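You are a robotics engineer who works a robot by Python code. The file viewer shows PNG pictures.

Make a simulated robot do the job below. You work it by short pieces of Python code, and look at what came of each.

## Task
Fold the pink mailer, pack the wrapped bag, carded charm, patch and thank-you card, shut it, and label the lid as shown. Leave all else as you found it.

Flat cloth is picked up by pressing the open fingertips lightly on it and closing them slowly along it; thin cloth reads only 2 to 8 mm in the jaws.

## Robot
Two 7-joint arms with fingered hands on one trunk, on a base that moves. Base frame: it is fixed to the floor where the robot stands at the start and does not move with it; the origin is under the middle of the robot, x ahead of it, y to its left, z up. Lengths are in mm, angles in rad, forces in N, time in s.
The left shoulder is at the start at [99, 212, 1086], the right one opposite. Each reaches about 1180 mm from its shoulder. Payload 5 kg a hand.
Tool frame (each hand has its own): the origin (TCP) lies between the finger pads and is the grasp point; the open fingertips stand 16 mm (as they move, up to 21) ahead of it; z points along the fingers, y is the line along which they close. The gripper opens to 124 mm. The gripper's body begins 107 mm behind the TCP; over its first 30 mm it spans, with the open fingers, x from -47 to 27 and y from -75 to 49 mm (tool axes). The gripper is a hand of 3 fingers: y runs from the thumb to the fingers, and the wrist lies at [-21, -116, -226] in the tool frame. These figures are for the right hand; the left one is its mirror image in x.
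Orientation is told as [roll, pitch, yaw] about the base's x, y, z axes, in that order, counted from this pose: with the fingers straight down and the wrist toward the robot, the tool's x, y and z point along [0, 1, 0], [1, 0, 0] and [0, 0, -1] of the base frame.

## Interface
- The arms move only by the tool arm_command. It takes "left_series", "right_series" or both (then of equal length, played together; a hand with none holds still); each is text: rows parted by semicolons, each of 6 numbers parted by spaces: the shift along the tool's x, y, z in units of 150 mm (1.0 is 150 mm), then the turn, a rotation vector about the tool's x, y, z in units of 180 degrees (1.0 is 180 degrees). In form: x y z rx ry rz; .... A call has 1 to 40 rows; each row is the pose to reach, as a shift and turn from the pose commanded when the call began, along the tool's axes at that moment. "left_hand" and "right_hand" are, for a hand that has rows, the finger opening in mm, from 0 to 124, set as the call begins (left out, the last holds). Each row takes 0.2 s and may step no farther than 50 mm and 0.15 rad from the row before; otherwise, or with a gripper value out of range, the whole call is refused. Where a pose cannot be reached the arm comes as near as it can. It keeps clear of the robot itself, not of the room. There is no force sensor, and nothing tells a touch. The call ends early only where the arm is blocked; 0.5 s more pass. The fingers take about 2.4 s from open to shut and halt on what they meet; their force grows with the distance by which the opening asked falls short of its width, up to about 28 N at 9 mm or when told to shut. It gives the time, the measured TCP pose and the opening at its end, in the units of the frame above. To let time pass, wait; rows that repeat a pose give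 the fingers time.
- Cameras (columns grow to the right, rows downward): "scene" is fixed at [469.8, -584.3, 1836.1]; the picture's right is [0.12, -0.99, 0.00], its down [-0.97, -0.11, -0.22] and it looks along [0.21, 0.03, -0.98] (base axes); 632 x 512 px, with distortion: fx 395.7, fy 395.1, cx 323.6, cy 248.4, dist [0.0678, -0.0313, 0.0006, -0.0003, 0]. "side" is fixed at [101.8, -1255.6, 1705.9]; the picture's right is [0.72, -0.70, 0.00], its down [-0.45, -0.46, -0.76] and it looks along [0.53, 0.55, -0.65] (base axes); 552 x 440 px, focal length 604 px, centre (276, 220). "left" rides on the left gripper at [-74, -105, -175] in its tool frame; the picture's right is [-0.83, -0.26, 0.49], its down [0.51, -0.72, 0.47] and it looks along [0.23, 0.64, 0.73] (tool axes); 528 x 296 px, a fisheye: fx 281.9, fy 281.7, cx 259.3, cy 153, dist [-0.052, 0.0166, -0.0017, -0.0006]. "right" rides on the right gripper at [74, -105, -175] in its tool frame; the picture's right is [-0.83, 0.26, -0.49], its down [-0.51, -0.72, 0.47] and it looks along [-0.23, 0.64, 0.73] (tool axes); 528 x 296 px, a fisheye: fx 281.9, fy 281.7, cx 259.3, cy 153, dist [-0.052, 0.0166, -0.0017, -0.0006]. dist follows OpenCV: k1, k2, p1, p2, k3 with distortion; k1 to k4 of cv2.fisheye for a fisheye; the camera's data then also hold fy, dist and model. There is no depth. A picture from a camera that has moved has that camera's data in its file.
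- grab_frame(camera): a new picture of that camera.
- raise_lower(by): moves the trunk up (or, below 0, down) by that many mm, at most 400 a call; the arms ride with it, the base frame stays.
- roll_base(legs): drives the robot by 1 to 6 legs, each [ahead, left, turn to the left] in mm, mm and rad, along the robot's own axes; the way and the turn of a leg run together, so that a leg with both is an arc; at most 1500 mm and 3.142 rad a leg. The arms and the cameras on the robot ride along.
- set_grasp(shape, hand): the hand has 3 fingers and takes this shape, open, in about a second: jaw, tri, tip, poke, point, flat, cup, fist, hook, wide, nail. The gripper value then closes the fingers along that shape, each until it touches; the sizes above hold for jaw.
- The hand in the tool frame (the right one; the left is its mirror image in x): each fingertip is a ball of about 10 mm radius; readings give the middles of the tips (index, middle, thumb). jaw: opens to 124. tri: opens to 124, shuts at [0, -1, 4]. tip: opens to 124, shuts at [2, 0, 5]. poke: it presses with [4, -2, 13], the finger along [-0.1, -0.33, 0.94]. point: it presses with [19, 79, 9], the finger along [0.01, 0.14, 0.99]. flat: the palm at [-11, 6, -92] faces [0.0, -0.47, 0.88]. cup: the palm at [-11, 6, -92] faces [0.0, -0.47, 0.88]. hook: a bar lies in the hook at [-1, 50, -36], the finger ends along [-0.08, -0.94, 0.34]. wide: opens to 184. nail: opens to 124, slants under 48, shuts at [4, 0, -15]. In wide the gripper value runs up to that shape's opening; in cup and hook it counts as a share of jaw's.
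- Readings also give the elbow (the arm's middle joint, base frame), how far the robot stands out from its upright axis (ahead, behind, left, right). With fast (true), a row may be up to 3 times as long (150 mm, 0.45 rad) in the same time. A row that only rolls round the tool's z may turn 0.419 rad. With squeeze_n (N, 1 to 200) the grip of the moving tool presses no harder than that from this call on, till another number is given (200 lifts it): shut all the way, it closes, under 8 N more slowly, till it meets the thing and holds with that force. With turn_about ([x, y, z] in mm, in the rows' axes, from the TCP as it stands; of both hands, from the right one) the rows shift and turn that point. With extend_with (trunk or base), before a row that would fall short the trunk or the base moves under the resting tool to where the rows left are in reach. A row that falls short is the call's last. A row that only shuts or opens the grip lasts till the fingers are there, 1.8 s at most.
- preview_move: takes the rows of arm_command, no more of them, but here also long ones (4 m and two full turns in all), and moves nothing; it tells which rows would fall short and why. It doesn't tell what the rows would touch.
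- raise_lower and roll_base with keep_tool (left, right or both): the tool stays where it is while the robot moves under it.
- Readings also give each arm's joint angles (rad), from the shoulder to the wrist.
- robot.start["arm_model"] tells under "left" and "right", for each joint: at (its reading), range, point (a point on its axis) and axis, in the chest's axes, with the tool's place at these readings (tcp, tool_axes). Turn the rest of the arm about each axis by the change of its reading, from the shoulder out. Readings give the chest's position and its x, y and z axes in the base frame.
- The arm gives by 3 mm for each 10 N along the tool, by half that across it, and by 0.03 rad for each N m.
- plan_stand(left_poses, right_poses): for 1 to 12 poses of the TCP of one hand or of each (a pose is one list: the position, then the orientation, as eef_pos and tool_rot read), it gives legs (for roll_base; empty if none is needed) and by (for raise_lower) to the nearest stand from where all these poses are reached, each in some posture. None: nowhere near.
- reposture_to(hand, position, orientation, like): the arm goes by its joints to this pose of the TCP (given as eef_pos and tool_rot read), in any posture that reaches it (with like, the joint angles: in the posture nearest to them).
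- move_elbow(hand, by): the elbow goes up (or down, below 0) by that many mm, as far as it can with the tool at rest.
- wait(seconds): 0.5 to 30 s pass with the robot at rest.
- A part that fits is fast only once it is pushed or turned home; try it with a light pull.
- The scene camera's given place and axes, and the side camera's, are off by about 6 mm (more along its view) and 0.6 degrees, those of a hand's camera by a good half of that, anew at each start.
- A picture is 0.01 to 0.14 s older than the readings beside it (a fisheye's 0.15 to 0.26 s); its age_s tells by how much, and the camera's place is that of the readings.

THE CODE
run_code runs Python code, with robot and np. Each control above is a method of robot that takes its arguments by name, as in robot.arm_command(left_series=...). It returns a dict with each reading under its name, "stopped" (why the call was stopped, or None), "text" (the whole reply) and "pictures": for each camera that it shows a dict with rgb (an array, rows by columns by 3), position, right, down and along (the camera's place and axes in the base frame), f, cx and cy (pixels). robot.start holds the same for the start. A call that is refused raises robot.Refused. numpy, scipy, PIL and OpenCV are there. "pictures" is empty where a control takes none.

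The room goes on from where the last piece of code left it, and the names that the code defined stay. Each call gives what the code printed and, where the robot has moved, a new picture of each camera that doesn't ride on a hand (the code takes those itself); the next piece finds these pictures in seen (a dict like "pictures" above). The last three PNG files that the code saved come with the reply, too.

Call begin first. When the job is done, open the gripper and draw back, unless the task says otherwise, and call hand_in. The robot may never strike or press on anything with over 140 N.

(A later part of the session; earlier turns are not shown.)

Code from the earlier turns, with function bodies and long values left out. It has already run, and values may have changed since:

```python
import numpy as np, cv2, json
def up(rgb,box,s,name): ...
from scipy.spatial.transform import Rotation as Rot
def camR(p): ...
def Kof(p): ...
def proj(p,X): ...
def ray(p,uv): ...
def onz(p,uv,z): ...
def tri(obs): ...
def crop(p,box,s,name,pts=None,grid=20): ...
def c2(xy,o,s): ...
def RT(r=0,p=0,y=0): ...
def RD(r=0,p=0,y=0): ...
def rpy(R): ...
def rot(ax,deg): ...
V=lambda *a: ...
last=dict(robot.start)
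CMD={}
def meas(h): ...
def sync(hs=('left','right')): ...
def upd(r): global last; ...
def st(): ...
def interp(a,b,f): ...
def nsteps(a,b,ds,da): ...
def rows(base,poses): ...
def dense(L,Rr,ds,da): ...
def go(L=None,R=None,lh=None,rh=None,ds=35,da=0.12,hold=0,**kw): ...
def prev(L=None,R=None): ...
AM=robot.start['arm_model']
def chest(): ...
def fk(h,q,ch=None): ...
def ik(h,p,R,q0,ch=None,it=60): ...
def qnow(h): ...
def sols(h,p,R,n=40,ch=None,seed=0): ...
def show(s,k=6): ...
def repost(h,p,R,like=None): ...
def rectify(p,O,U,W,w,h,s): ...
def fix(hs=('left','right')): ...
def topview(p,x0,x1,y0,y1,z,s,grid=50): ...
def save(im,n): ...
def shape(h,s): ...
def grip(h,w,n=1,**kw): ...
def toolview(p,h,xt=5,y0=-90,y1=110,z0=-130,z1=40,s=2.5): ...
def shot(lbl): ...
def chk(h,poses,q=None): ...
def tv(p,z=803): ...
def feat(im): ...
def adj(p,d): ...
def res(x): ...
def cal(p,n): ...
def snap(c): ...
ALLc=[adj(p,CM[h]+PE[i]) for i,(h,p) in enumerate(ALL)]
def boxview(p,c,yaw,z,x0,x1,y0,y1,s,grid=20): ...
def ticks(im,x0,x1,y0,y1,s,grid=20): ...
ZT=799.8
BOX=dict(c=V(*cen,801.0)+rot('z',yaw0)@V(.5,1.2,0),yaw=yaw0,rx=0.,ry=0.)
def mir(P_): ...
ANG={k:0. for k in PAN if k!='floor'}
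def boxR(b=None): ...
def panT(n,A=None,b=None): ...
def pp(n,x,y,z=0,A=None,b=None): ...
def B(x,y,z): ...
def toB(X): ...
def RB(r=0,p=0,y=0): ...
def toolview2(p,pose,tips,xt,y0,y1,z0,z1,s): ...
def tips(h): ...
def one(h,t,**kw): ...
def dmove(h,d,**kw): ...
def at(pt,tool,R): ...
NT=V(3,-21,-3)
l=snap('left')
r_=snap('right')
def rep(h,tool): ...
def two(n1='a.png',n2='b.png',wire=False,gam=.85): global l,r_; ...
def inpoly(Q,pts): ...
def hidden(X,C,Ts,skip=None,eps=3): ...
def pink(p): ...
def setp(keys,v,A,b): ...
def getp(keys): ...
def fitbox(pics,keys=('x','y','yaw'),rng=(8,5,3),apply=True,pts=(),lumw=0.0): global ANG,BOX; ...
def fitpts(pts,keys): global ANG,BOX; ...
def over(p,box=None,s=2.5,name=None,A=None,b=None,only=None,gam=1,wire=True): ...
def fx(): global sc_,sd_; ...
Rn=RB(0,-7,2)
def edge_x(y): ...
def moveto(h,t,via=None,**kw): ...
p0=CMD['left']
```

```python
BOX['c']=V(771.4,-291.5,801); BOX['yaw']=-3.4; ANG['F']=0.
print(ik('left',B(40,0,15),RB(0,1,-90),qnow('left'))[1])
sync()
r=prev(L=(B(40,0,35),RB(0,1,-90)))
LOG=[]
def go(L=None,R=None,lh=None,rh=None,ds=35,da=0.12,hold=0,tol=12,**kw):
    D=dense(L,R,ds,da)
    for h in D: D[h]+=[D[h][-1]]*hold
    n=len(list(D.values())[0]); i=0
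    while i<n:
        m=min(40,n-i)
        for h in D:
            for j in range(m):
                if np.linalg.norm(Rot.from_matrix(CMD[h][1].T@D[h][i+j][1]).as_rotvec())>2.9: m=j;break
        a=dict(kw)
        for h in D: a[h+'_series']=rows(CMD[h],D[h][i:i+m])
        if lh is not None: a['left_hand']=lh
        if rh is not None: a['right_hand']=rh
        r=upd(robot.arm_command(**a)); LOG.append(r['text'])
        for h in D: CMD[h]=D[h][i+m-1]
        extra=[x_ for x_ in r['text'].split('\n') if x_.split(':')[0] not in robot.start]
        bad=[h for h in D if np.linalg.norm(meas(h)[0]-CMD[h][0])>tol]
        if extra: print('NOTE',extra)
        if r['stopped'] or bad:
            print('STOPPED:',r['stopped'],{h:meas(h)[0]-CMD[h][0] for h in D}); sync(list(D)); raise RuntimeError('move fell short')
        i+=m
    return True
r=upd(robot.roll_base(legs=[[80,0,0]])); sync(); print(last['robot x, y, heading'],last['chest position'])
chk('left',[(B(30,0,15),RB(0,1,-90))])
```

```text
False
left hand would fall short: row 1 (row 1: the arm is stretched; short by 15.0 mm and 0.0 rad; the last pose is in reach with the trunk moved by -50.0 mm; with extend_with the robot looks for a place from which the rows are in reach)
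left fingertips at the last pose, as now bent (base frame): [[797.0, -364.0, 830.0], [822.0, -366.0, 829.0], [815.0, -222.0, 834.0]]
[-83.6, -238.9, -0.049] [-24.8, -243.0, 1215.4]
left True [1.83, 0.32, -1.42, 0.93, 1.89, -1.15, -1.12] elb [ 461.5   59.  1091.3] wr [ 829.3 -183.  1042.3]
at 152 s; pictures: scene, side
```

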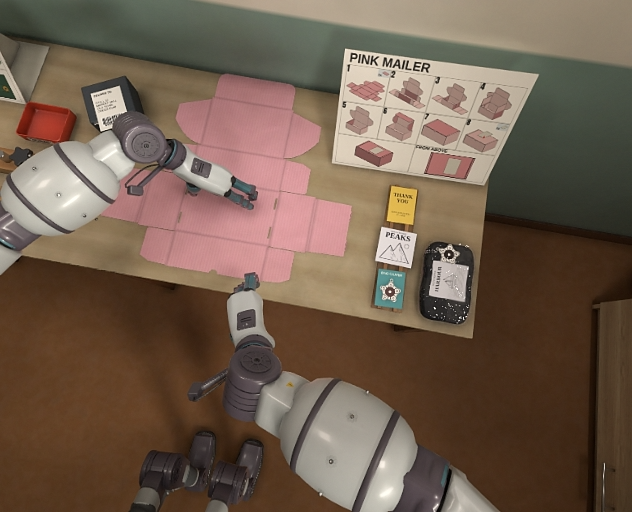

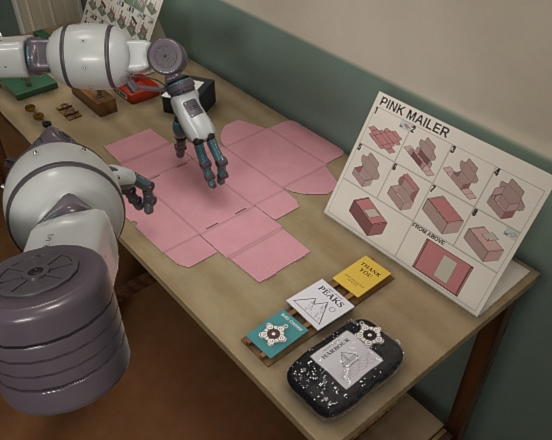

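```python
go(R=(V(400,-480,950),RD(0,0,17)))
moveto('left',(B(30,0,35),RB(0,1,-90)))
go(L=(B(30,0,15),RB(0,1,-90)),ds=6); st()
p0=CMD['left']
go(L=(p0[0]+rot('z',-3.95)@V(-100,0,0),rot('z',-.5)@p0[1]),ds=8); st()
BOX['c']=BOX['c']+rot('z',-3.95)@V(-100,0,0); BOX['yaw']=-3.9
l=snap('left'); r_=snap('right'); fx(); fitbox([sc_,sd_,l,r_],('x','y','yaw','F')); over(sc_,(80,60,380,340),3.5,'c.png')
```

```text
NOTE ['right hand out of reach, approached as far as the arm can: row 3 (row 3: joint 4 at its end (1 is at the shoulder); short by 10.0 mm and 0.0 rad)', "right joints allow a turn about the tool's z of: [0.0, -4.014]"]
STOPPED: None {'right': array([34.1, 15.7,  0.6])}
Traceback (most recent call last):
  File "code27", line 2, in <module>
    go(R=(V(400,-480,950),RD(0,0,17)))
    ~~^^^^^^^^^^^^^^^^^^^^^^^^^^^^^^^^
  File "code26", line 26, in go
    print('STOPPED:',r['stopped'],{h:meas(h)[0]-CMD[h][0] for h in D}); sync(list(D)); raise RuntimeError('move fell short')
                                                                                       ^^^^^^^^^^^^^^^^^^^^^^^^^^^^^^^^^^^^^
RuntimeError: move fell short
at 156 s; pictures: scene, side
```

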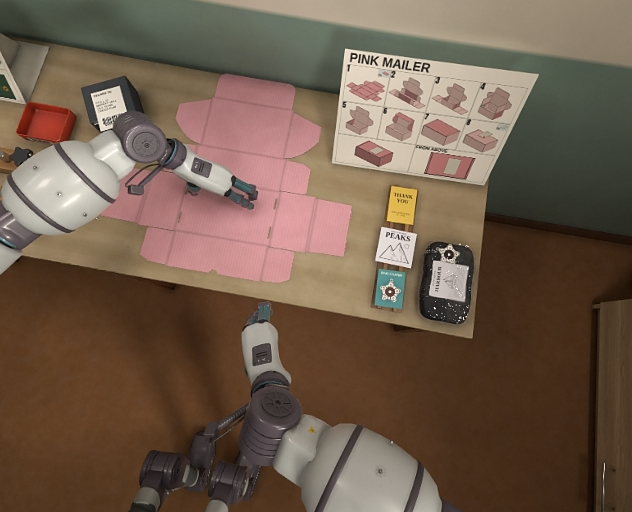

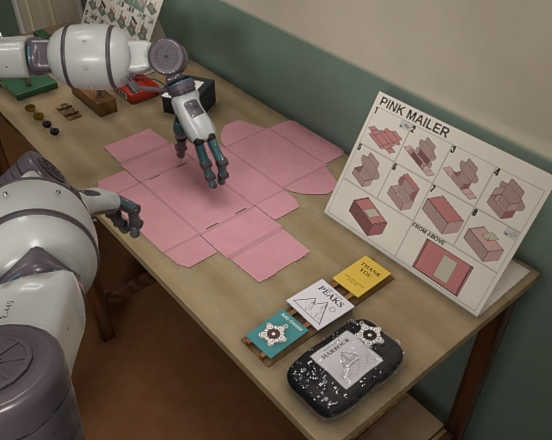

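```python
moveto('left',(B(30,0,35),RB(0,1,-90)))
go(L=(B(30,0,15),RB(0,1,-90)),ds=6); st()
p0=CMD['left']
go(L=(p0[0]+rot('z',-3.95)@V(-100,0,0),rot('z',-.5)@p0[1]),ds=8); st()
BOX['c']=BOX['c']+rot('z',-3.95)@V(-100,0,0); BOX['yaw']=-3.9
l=snap('left'); r_=snap('right'); fx(); fitbox([sc_,sd_,l,r_],('x','y','yaw','F')); over(sc_,(80,60,380,340),3.5,'c.png')
```

```text
NOTE ["left joints allow a turn about the tool's z of: [0.698, -3.665]"]
NOTE ["left joints allow a turn about the tool's z of: [0.698, -3.665]"]
NOTE ["left joints allow a turn about the tool's z of: [0.524, -3.491]"]
left [ 802.8 -291.7  819. ] [  0.1   0.5 -93.2] w 123.2 jaw err [1.5 1.6 4.2] 0.5
right [ 433.5 -464.7  950.7] [ 0.   0.3 17. ] w 117.7 jaw err [-0.6 -0.4  0.1] 0.0
t 160.7 stopped None
NOTE ["left joints allow a turn about the tool's z of: [2.269, -3.491]"]
left [ 704.1 -286.4  819.3] [  0.2   0.2 -93.6] w 123.7 jaw err [ 2.5 -0.   4.5] 0.8
right [ 433.7 -464.8  950.7] [ 0.   0.3 17. ] w 117.7 jaw err [-0.4 -0.5  0.1] 0.0
t 163.9 stopped None
fit {'x': 673.2, 'y': -287.9, 'yaw': -3.2, 'F': 131.4} n 301 med 0.26
at 164 s; pictures: scene, side, c.png
```

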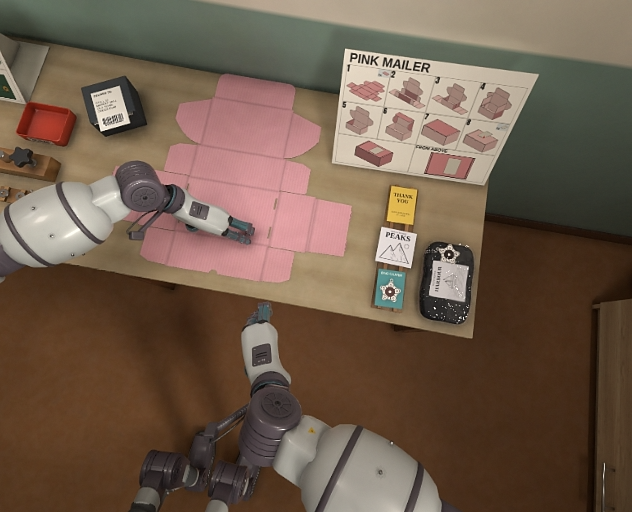

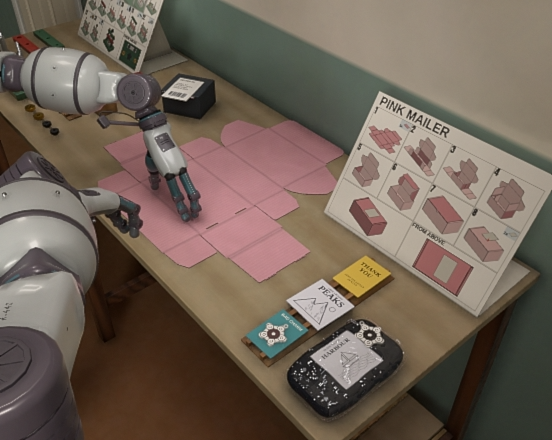

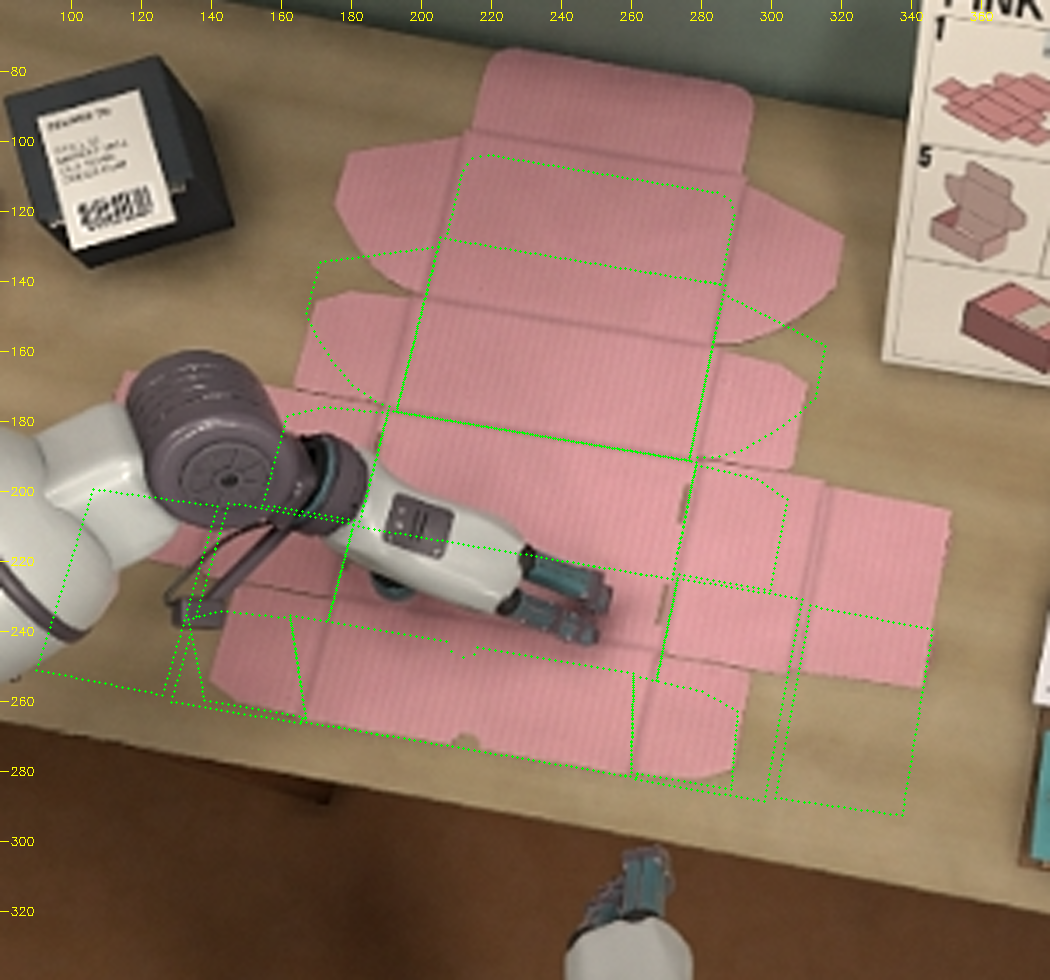

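```python
BOX['c']=V(771.4,-291.5,801); BOX['yaw']=-3.4; ANG['F']=0.
_go=go
import re
def go(L=None,R=None,lh=None,rh=None,ds=35,da=0.12,hold=0,tol=14,**kw):
    D=dense(L,R,ds,da)
    for h in D: D[h]+=[D[h][-1]]*hold
    n=len(list(D.values())[0]); i=0
    while i<n:
        m=min(40,n-i)
        for h in D:
            for j in range(m):
                if np.linalg.norm(Rot.from_matrix(CMD[h][1].T@D[h][i+j][1]).as_rotvec())>2.9: m=j;break
        a=dict(kw)
        for h in D: a[h+'_series']=rows(CMD[h],D[h][i:i+m])
        if lh is not None: a['left_hand']=lh
        if rh is not None: a['right_hand']=rh
        r=upd(robot.arm_command(**a)); LOG.append(r['text'])
        for h in D: CMD[h]=D[h][i+m-1]
        extra=[x_ for x_ in r['text'].split('\n') if x_.split(':')[0] not in robot.start and 'joints allow a turn' not in x_]
        bad=[h for h in D if np.linalg.norm(meas(h)[0]-CMD[h][0])>tol]
        if extra: print('NOTE',extra)
        if r['stopped'] or bad or any('out of reach' in e for e in extra):
            print('STOPPED:',r['stopped'],{h:meas(h)[0]-CMD[h][0] for h in D}); sync(list(D)); raise RuntimeError('move fell short')
        i+=m
    return True
go(L=(B(-20,60,90),RB(0,0,-70))); shape('left','flat'); upd(robot.wait(seconds=1)); print(last['left_fingertips'],last['left_width'])
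r_=snap('right'); over(r_,None,2.2,'a.png',wire=False,gam=.8); fx(); fitbox([sc_,sd_,r_]); over(sd_,(60,40,360,300),3.5,'b.png')
```

```text
[[-15.9, 115.7, -25.9], [14.9, 130.9, -25.2], [-53.1, 67.7, -57.6]] 0.0
fit {'x': 770.7, 'y': -291.8, 'yaw': -3.3} n 425 med 0.37
at 171 s; pictures: scene, side, a.png, b.png
```

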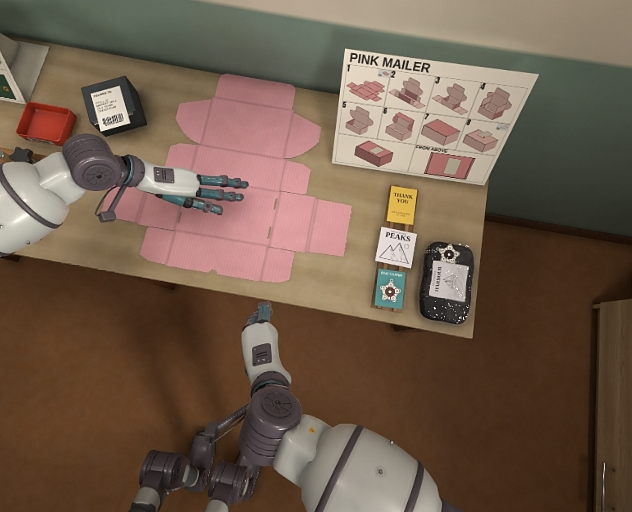

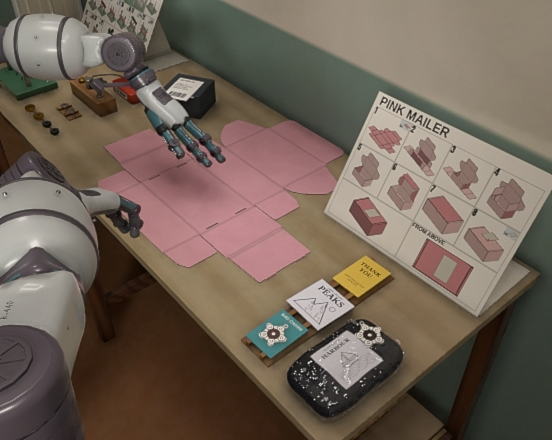

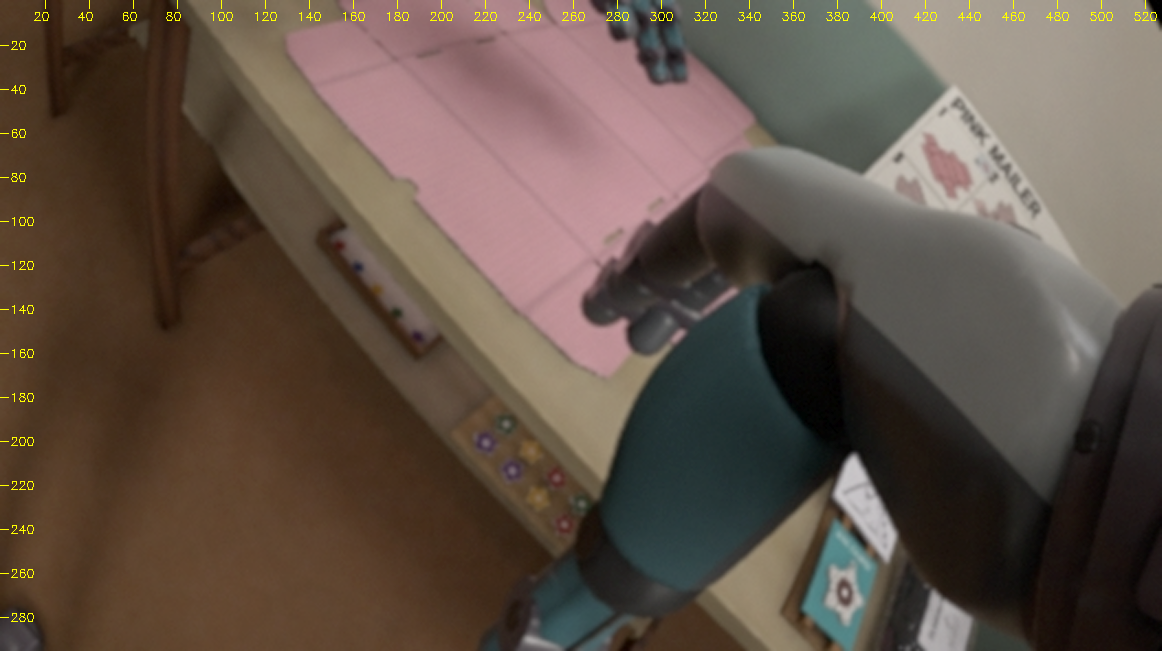

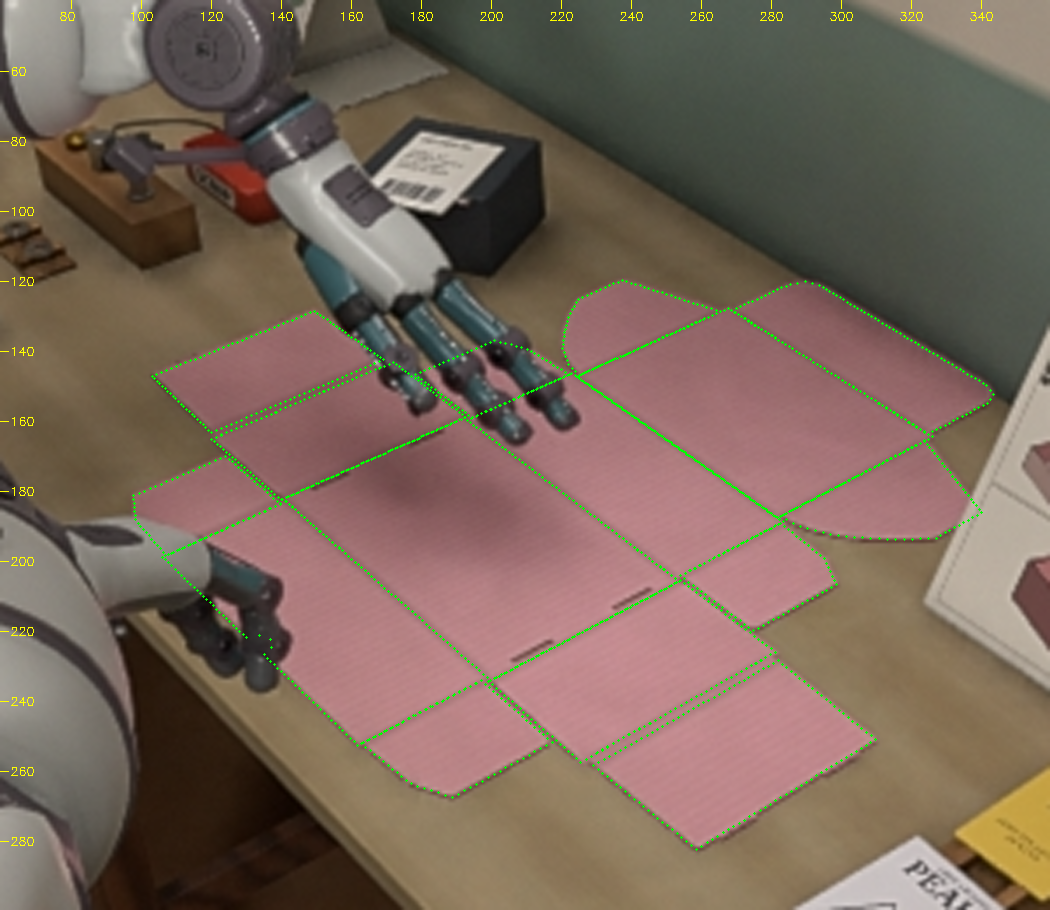

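```python
FP=V(0,123,-25.5); Rf=RB(0,0,-55)
moveto('left',at(B(0,0,25),FP,Rf))
for z in (14,10,7): go(L=at(B(0,0,z),FP,Rf),ds=6); rep('left',FP)
p0=CMD['left']
go(L=(p0[0]+rot('z',-3.95)@V(-40,0,0),p0[1]),ds=6); rep('left',FP)
fx(); over(sc_,(80,60,380,340),3.5,'c.png')
```

```text
left [ 0.4  1.4 15.7] cmd [ 0.  0. 14.] 0.0 [[-15.9, 115.7, -25.9], [14.9, 130.9, -25.2], [-52.0, 68.8, -58.2]]
left [ 0.6  2.6 12.4] cmd [ 0.  0. 10.] 0.0 [[-15.9, 115.7, -25.9], [14.9, 130.9, -25.2], [-52.0, 68.8, -58.2]]
left [-0.   0.4 11.2] cmd [0. 0. 7.] 0.0 [[-15.9, 115.7, -25.9], [14.0, 132.0, -24.6], [-52.0, 68.8, -58.2]]
left [-38.7   2.7  12.1] cmd [-40.    0.4   7. ] 0.0 [[-16.0, 116.4, -27.0], [16.1, 131.0, -24.7], [-52.0, 68.8, -58.2]]
at 179 s; pictures: scene, side, c.png
```

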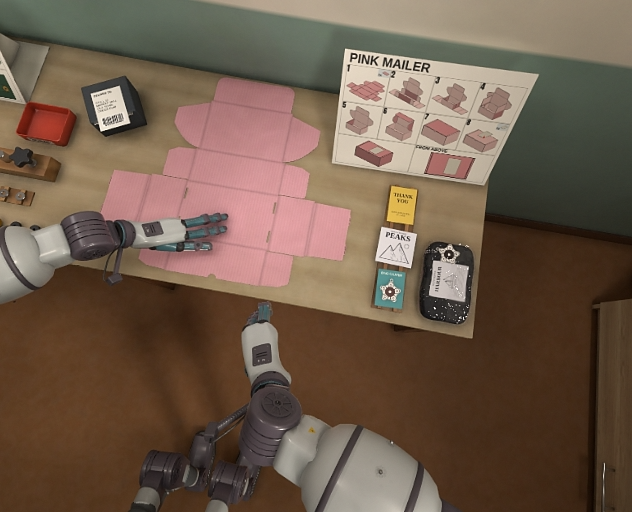

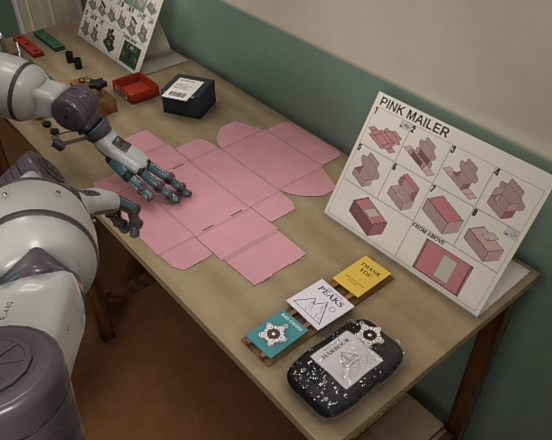

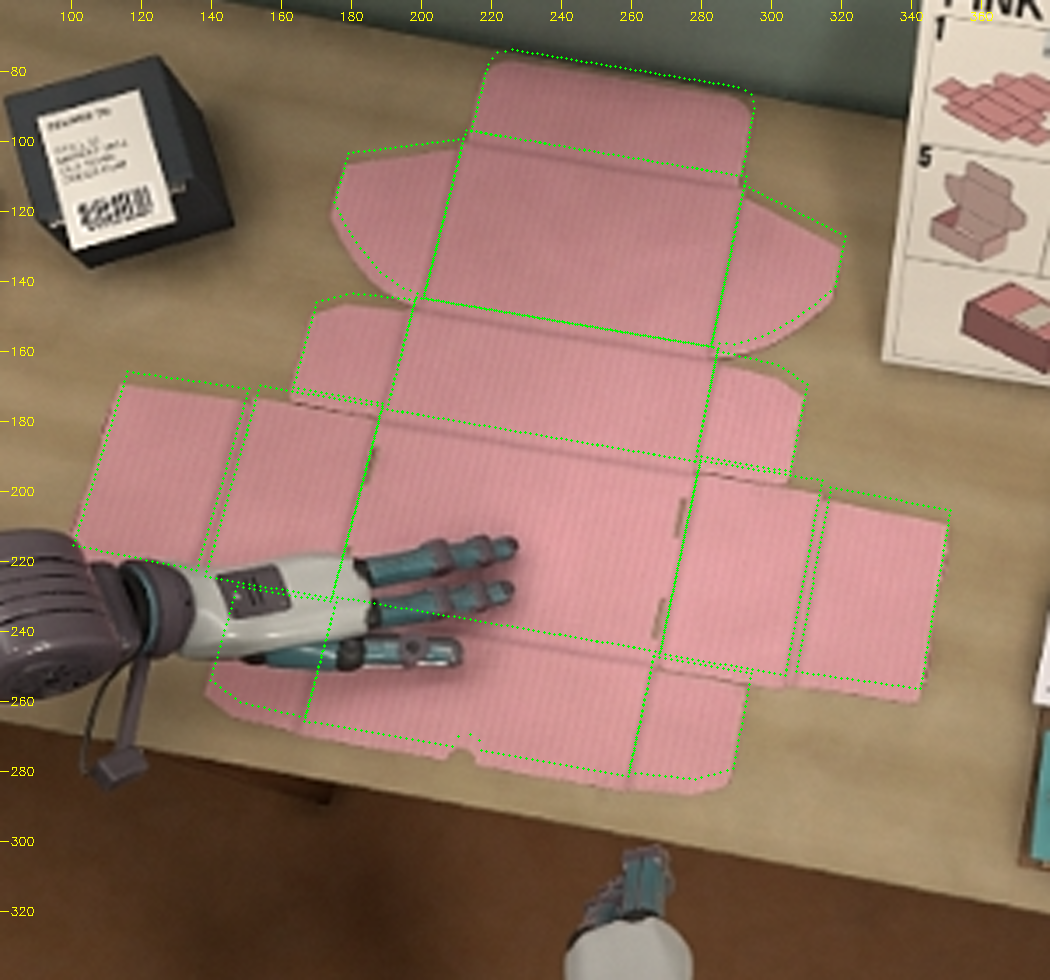

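```python
BOX['c']=BOX['c']+V(-11,0,0); fitbox([sc_,sd_])
go(L=at(B(-30,0,30),FP,Rf)); moveto('left',at(B(90,0,25),FP,Rf))
go(L=at(B(90,0,3),FP,Rf),ds=6); rep('left',FP)
p0=CMD['left']
go(L=(p0[0]+rot('z',-3.95)@V(-100,0,0),p0[1]),ds=10); rep('left',FP)
fx(); over(sc_,(80,60,380,340),3.5,'c.png')
```

```text
fit {'x': 759.8, 'y': -290.4, 'yaw': -3.4} n 364 med 0.49
left [91.7  1.3 10.3] cmd [90.  0.  3.] 0.0 [[-16.0, 116.4, -27.0], [14.7, 131.8, -26.0], [-52.0, 68.8, -58.2]]
left [-8.5  2.6 12.3] cmd [-10.    0.9   3. ] 119.1 [[-16.0, 118.5, -31.4], [14.3, 130.6, -24.9], [-52.0, 68.8, -58.2]]
at 188 s; pictures: scene, side, c.png
```

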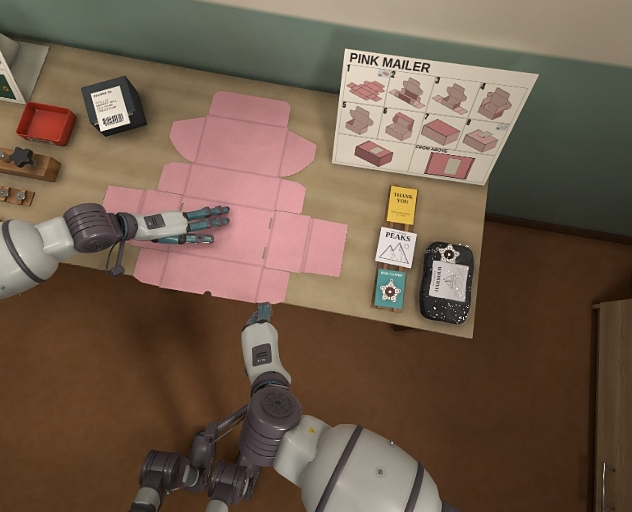

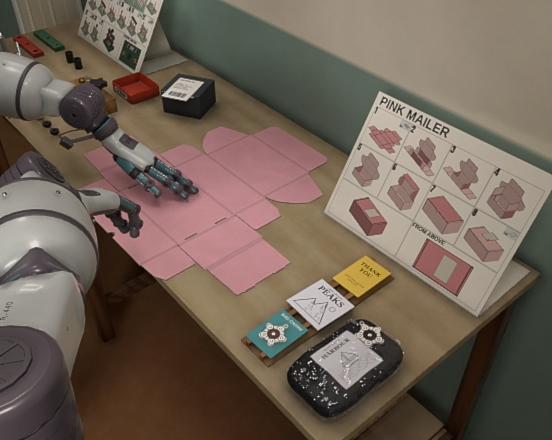

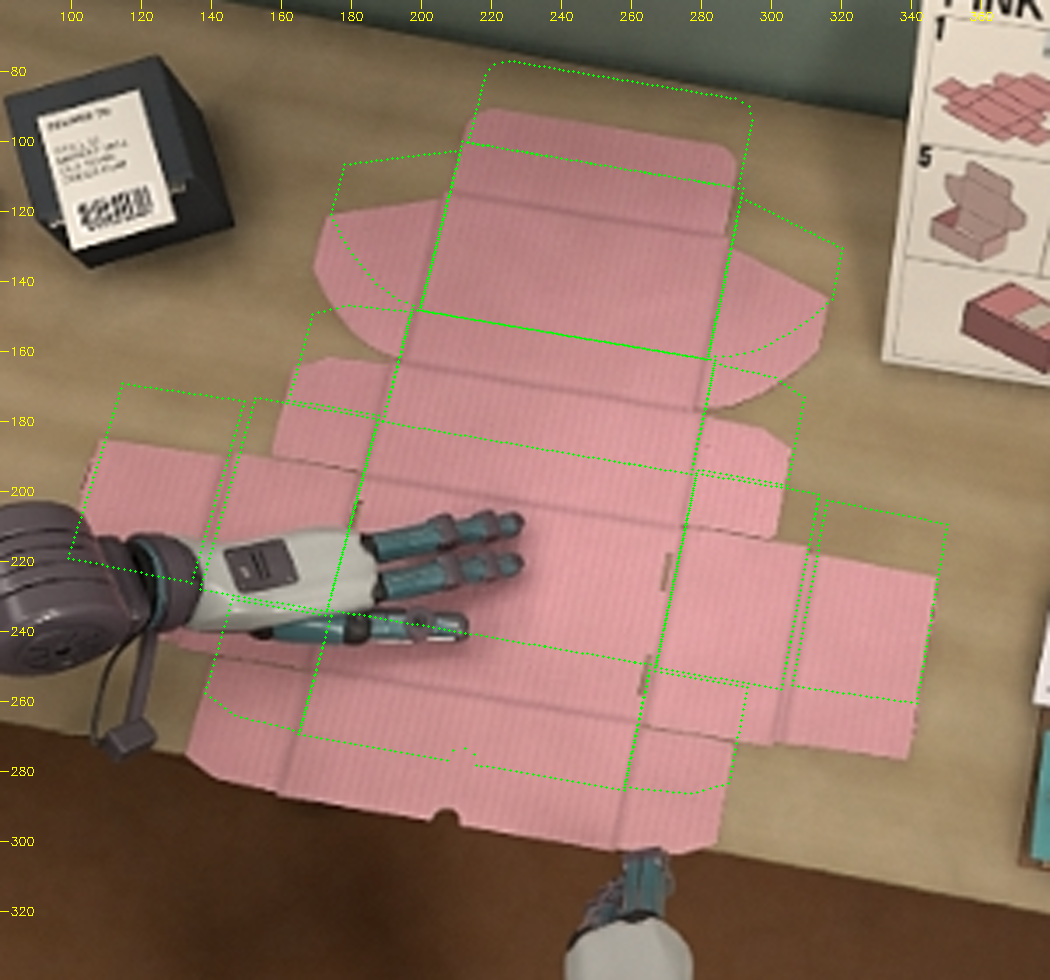

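```python
BOX['c']=BOX['c']+V(-47,3,0); fitbox([sc_,sd_])
def ovh(): return BOX['c'][0]-edge_x(BOX['c'][1])
def stroke(n,x0=100,y0=0):
    dmove('left',(0,0,25)); moveto('left',at(B(x0,y0,25),FP,Rf))
    go(L=at(B(x0,y0,4),FP,Rf),ds=6); p0=CMD['left']
    go(L=(p0[0]+rot('z',-3.95)@V(-n,0,0),p0[1]),ds=10)
    BOX['c']=BOX['c']+rot('z',-3.95)@V(-n*.47,0,0); fx(); fitbox([sc_,sd_],('x','y','yaw')); print('centre behind edge',ovh())
dmove('left',(0,0,25))
go(R=(V(450,-600,980),RD(0,0,17)))
stroke(120); stroke(110,y0=0)
over(sc_,(60,100,380,380),3.5,'c.png'); over(sd_,(10,60,340,320),3.5,'b.png')
```

```text
fit {'x': 714.5, 'y': -286.5, 'yaw': -3.1} n 355 med 0.56
fit {'x': 639.5, 'y': -280.5, 'yaw': -4.0} n 319 med 0.43
centre behind edge 82.66098296101768
fit {'x': 571.8, 'y': -273.7, 'yaw': -4.3} n 316 med 0.43
centre behind edge 14.51894310907926
at 207 s; pictures: scene, side, c.png, b.png
```

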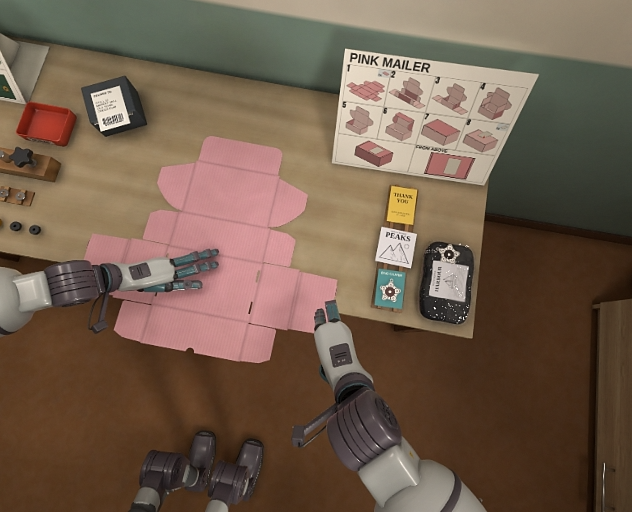

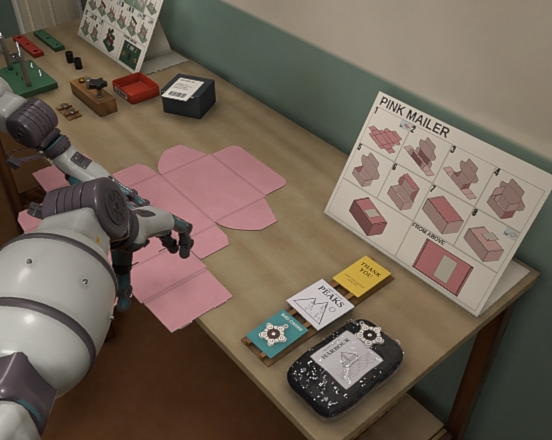

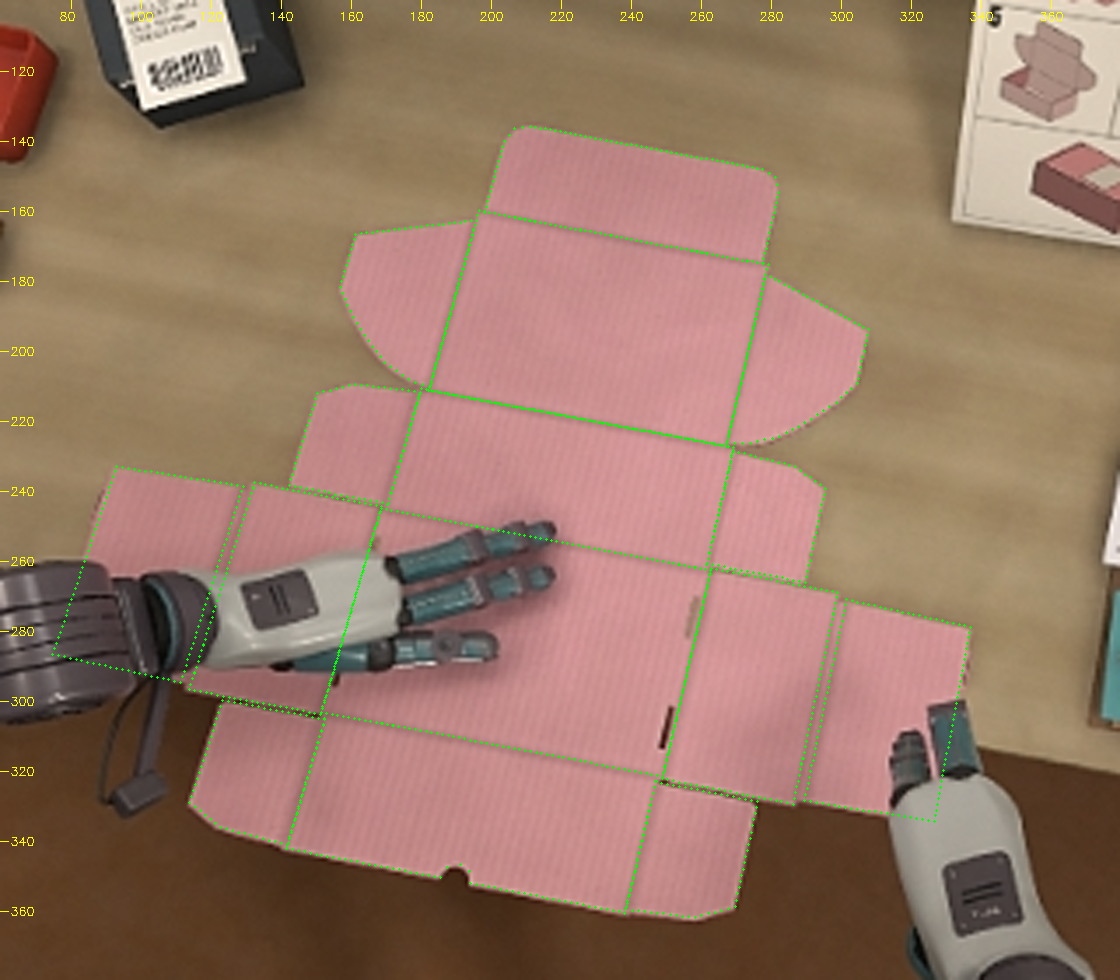

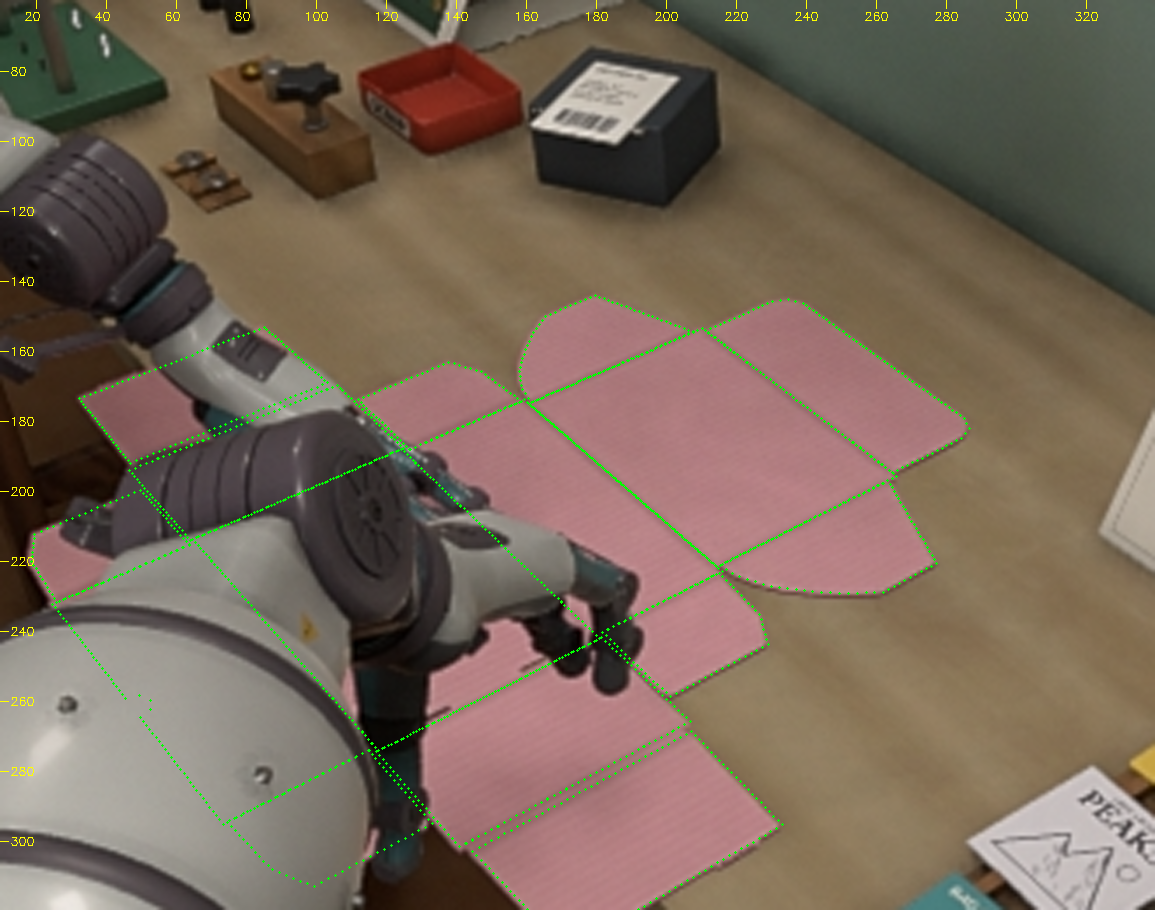

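```python
dmove('left',(0,0,70)); shape('left','jaw'); shape('right','flat')
r=upd(robot.roll_base(legs=[[-140,0,0]])); sync(); print(last['robot x, y, heading'],last['chest position'])
moveto('left',(B(52,20,35),RB(0,1,-90)),via=[(B(52,20,100),RB(0,1,-90))],w=124)
go(L=(B(52,20,14.5),RB(0,1,-90)),ds=6); st(); print(last['right_fingertips'])
MT=V(-15,131,-25)
def wallpt(n,a,x,y,off):
    A=dict(ANG); A[n]=a; return pp(n,x,y,off,A)
Rp=RB(0,-22,20)
chk('right',[at(B(-230,-50,60),MT,Rp),at(B(-230,-50,-25),MT,Rp)]+[at(wallpt('F',a,-150,-50,-11),MT,Rp) for a in(-5,45,90,130)])
```

```text
[-230.4, -228.9, -0.056] [-162.2, -233.4, 1214.0]
left [ 623.7 -255.   818. ] [  0.2   0.5 -94.3] w 123.2 jaw err [-1.5  2.7  3.7] 0.6
right [ 308.4 -592.2  980.5] [ 0.2 -0.1 17.1] w 0.0 flat err [-2.5  0.4  0. ] 0.1
t 218.1 stopped None
[[15.7, 116.4, -26.1], [-15.8, 130.4, -24.5], [50.8, 69.3, -57.3]]
right False [1.62, 0.91, -2.03, 2.51, -0.35, -1.35, 1.68] elb [  99.9 -819.5 1044. ] wr [  62.2 -392.7  931.2]
right False [1.52, 0.88, -2.08, 2.41, -0.48, -1.33, 1.74] elb [  89.3 -811.4 1011.6] wr [  47.6 -394.3  868.2]
right True [1.63, 0.88, -2.02, 2.31, -0.33, -1.19, 1.73] elb [ 111.  -811.  1042.7] wr [ 128.6 -400.4  877.1]
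right True [1.73, 0.91, -1.98, 2.4, -0.2, -1.21, 1.67] elb [ 115.2 -821.2 1077. ] wr [ 140.8 -401.3  937.9]
right True [1.82, 0.91, -1.94, 2.35, -0.07, -1.13, 1.64] elb [ 126.  -821.4 1104.7] wr [ 188.7 -405.   966.9]
right True [1.84, 0.88, -1.92, 2.24, -0.03, -1.04, 1.64] elb [ 138.3 -812.8 1109. ] wr [ 237.8 -408.7  957. ]
at 218 s; pictures: scene, side
```

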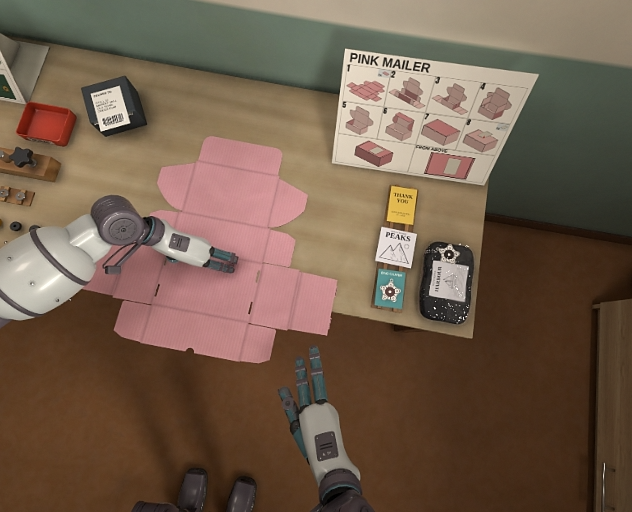

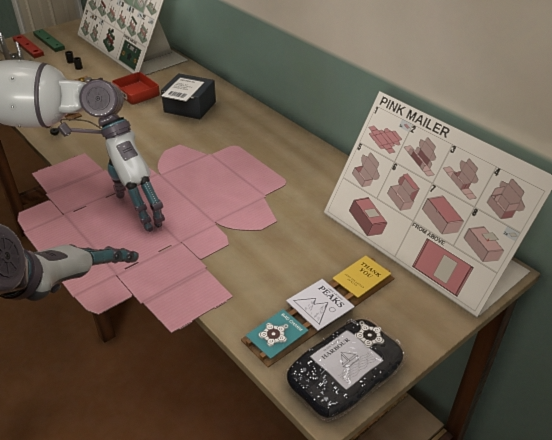

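```python
Rp=RB(0,-22,30)
W=[at(B(-200,-150,90),MT,Rp),at(B(-203,-60,40),MT,Rp),at(B(-203,-60,-25),MT,Rp),at(wallpt('F',-8,-152,-60,-12),MT,Rp)]
chk('right',W)
go(R=W[:2]); fix(['right']); go(R=W[2:],ds=15)
go(R=[at(wallpt('F',a,-152,-60,-11),MT,Rp) for a in range(0,61,6)],ds=12)
ANG['F']=60; fx(); l=snap('left'); fitbox([sc_,sd_,l],('x','y','yaw','F')); over(l,None,2.2,'a.png')
go(R=[at(wallpt('F',a,-152,-60,-11),MT,Rp) for a in range(54,-10,-6)],ds=12)
fx(); l=snap('left'); over(l,None,2.2,'b.png'); st()
```

```text
right False [2.0, 1.37, -2.23, 2.51, -0.28, -0.7, 1.57] elb [ -63.6 -917.  1169.3] wr [  95.6 -550.2  978.3]
right False [1.84, 1.04, -2.2, 2.48, -0.37, -1.02, 1.69] elb [  72.7 -858.9 1115.2] wr [  93.5 -455.5  933.2]
right True [1.72, 0.99, -2.21, 2.36, -0.5, -1.01, 1.77] elb [  81.  -844.8 1079.4] wr [  93.5 -455.5  868.2]
right True [1.79, 0.96, -2.18, 2.28, -0.42, -0.92, 1.78] elb [  97.1 -839.2 1095.1] wr [ 146.8 -459.5  872.2]
NOTE ['right hand out of reach, approached as far as the arm can: row 4 (row 4: joint 4 at its end (1 is at the shoulder); short by 20.0 mm and 0.035 rad)']
STOPPED: None {'right': array([  24.2, -167.1,  134.6])}
Traceback (most recent call last):
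  File "code34", line 5, in <module>
    go(R=W[:2]); fix(['right']); go(R=W[2:],ds=15)
    ~~^^^^^^^^^
  File "code29", line 24, in go
    print('STOPPED:',r['stopped'],{h:meas(h)[0]-CMD[h][0] for h in D}); sync(list(D)); raise RuntimeError('move fell short')
                                                                                       ^^^^^^^^^^^^^^^^^^^^^^^^^^^^^^^^^^^^^
RuntimeError: move fell short
at 220 s; pictures: scene, side
```

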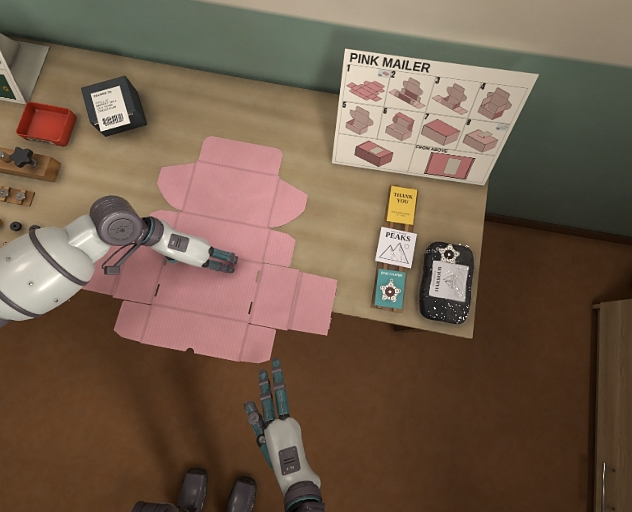

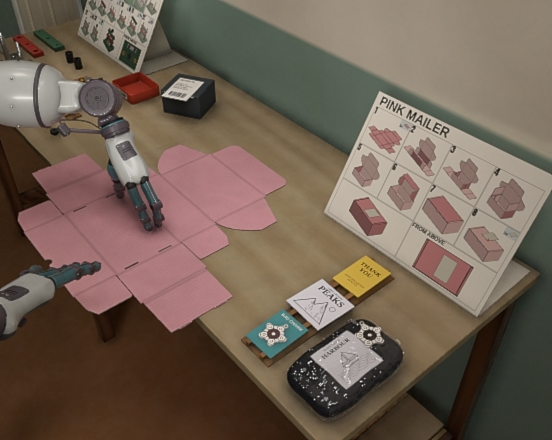

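```python
def feas(h,W,q=None,cur=None,verbose=False):
    q=qnow(h) if q is None else q; cur=cur or CMD[h]; rg=np.array(AM[h]['range']); mm=9; ez=1e9
    for i,t in enumerate([W] if isinstance(W,tuple) else W):
        t=(np.array(t[0],float),t[1]); n=nsteps(cur,t,40,.15)
        for j in range(n):
            q,o=ik(h,*interp(cur,t,(j+1)/n),q)
            if not o: print('infeasible',h,'waypoint',i,np.round(q,2).tolist()); return False
            mm=min(mm,np.minimum(q-rg[:,0],rg[:,1]-q).min()); ez=min(ez,fk(h,q)[2][3][2])
        cur=t
    if verbose: print(h,'ok margin %.2f'%mm,'lowest elbow %.0f'%ez,np.round(q,2).tolist())
    return True
go0=go
def go(L=None,R=None,check=True,**kw):
    if check:
        for h,w in(('left',L),('right',R)):
            if w is not None and not feas(h,w): raise RuntimeError('not moved')
    return go0(L=L,R=R,**kw)
p_,R_=meas('right'); print(toB(p_+R_@MT))
W=[at(B(-170,-235,80),MT,RB(0,-10,20)),at(B(-190,-235,-28),MT,RB(0,-15,25)),at(B(-195,-60,-28),MT,Rp),at(wallpt('F',-10,-152,-60,-12),MT,Rp)]
go(R=W[:2]); fix(['right']); go(R=W[2:],ds=20)
go(R=[at(wallpt('F',a,-152,-60,-11),MT,Rp) for a in range(0,61,6)],ds=12)
ANG['F']=60; fx(); l=snap('left'); fitbox([sc_,sd_,l],('x','y','yaw','F')); over(l,None,2.2,'a.png')
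go(R=[at(wallpt('F',a,-152,-60,-11),MT,Rp) for a in range(54,-10,-6)],ds=12)
fx(); l=snap('left'); over(l,None,2.2,'b.png'); st()
```

```text
[-152.2 -228.2  151. ]
infeasible right waypoint 0 [2.26, 1.51, -2.17, 2.51, 0.5, -0.74, 1.07]
Traceback (most recent call last):
  File "code35", line 21, in <module>
    go(R=W[:2]); fix(['right']); go(R=W[2:],ds=20)
    ~~^^^^^^^^^
  File "code35", line 17, in go
    if w is not None and not feas(h,w): raise RuntimeError('not moved')
                                        ^^^^^^^^^^^^^^^^^^^^^^^^^^^^^^^
RuntimeError: not moved
at 220 s; pictures: none, as the robot has not moved
```

```python
W=[at(B(-125,-240,100),MT,RB(0,-12,20)),at(B(-125,-240,-30),MT,RB(0,-20,25)),at(B(-160,-180,-32),MT,Rp),at(wallpt('F',-15,-152,-60,-12),MT,Rp)]
go(R=W[:2]); fix(['right']); go(R=W[2:],ds=20)
go(R=[at(wallpt('F',a,-152,-60,-11),MT,Rp) for a in range(-6,61,6)],ds=12)
ANG['F']=60; fx(); l=snap('left'); fitbox([sc_,sd_,l],('x','y','yaw','F')); over(l,None,2.2,'a.png')
go(R=[at(wallpt('F',a,-152,-60,-11),MT,Rp) for a in range(54,-10,-6)],ds=12)
fx(); l=snap('left'); over(l,None,2.2,'b.png'); st()
```

```text
fit {'x': 572.3, 'y': -274.9, 'yaw': -4.2, 'F': 59.0} n 270 med 0.26
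left [ 623.2 -257.2  819. ] [  0.2  -0.1 -94.3] w 117.9 jaw err [-2.   0.5  4.7] 1.1
right [ 312.7 -360.9  709.7] [  0.1 -22.1  25.3] w 0.0 flat err [ 2.4 -2.2 -0.3] 0.3
t 232.5 stopped None
at 233 s; pictures: scene, side, a.png, b.png
```

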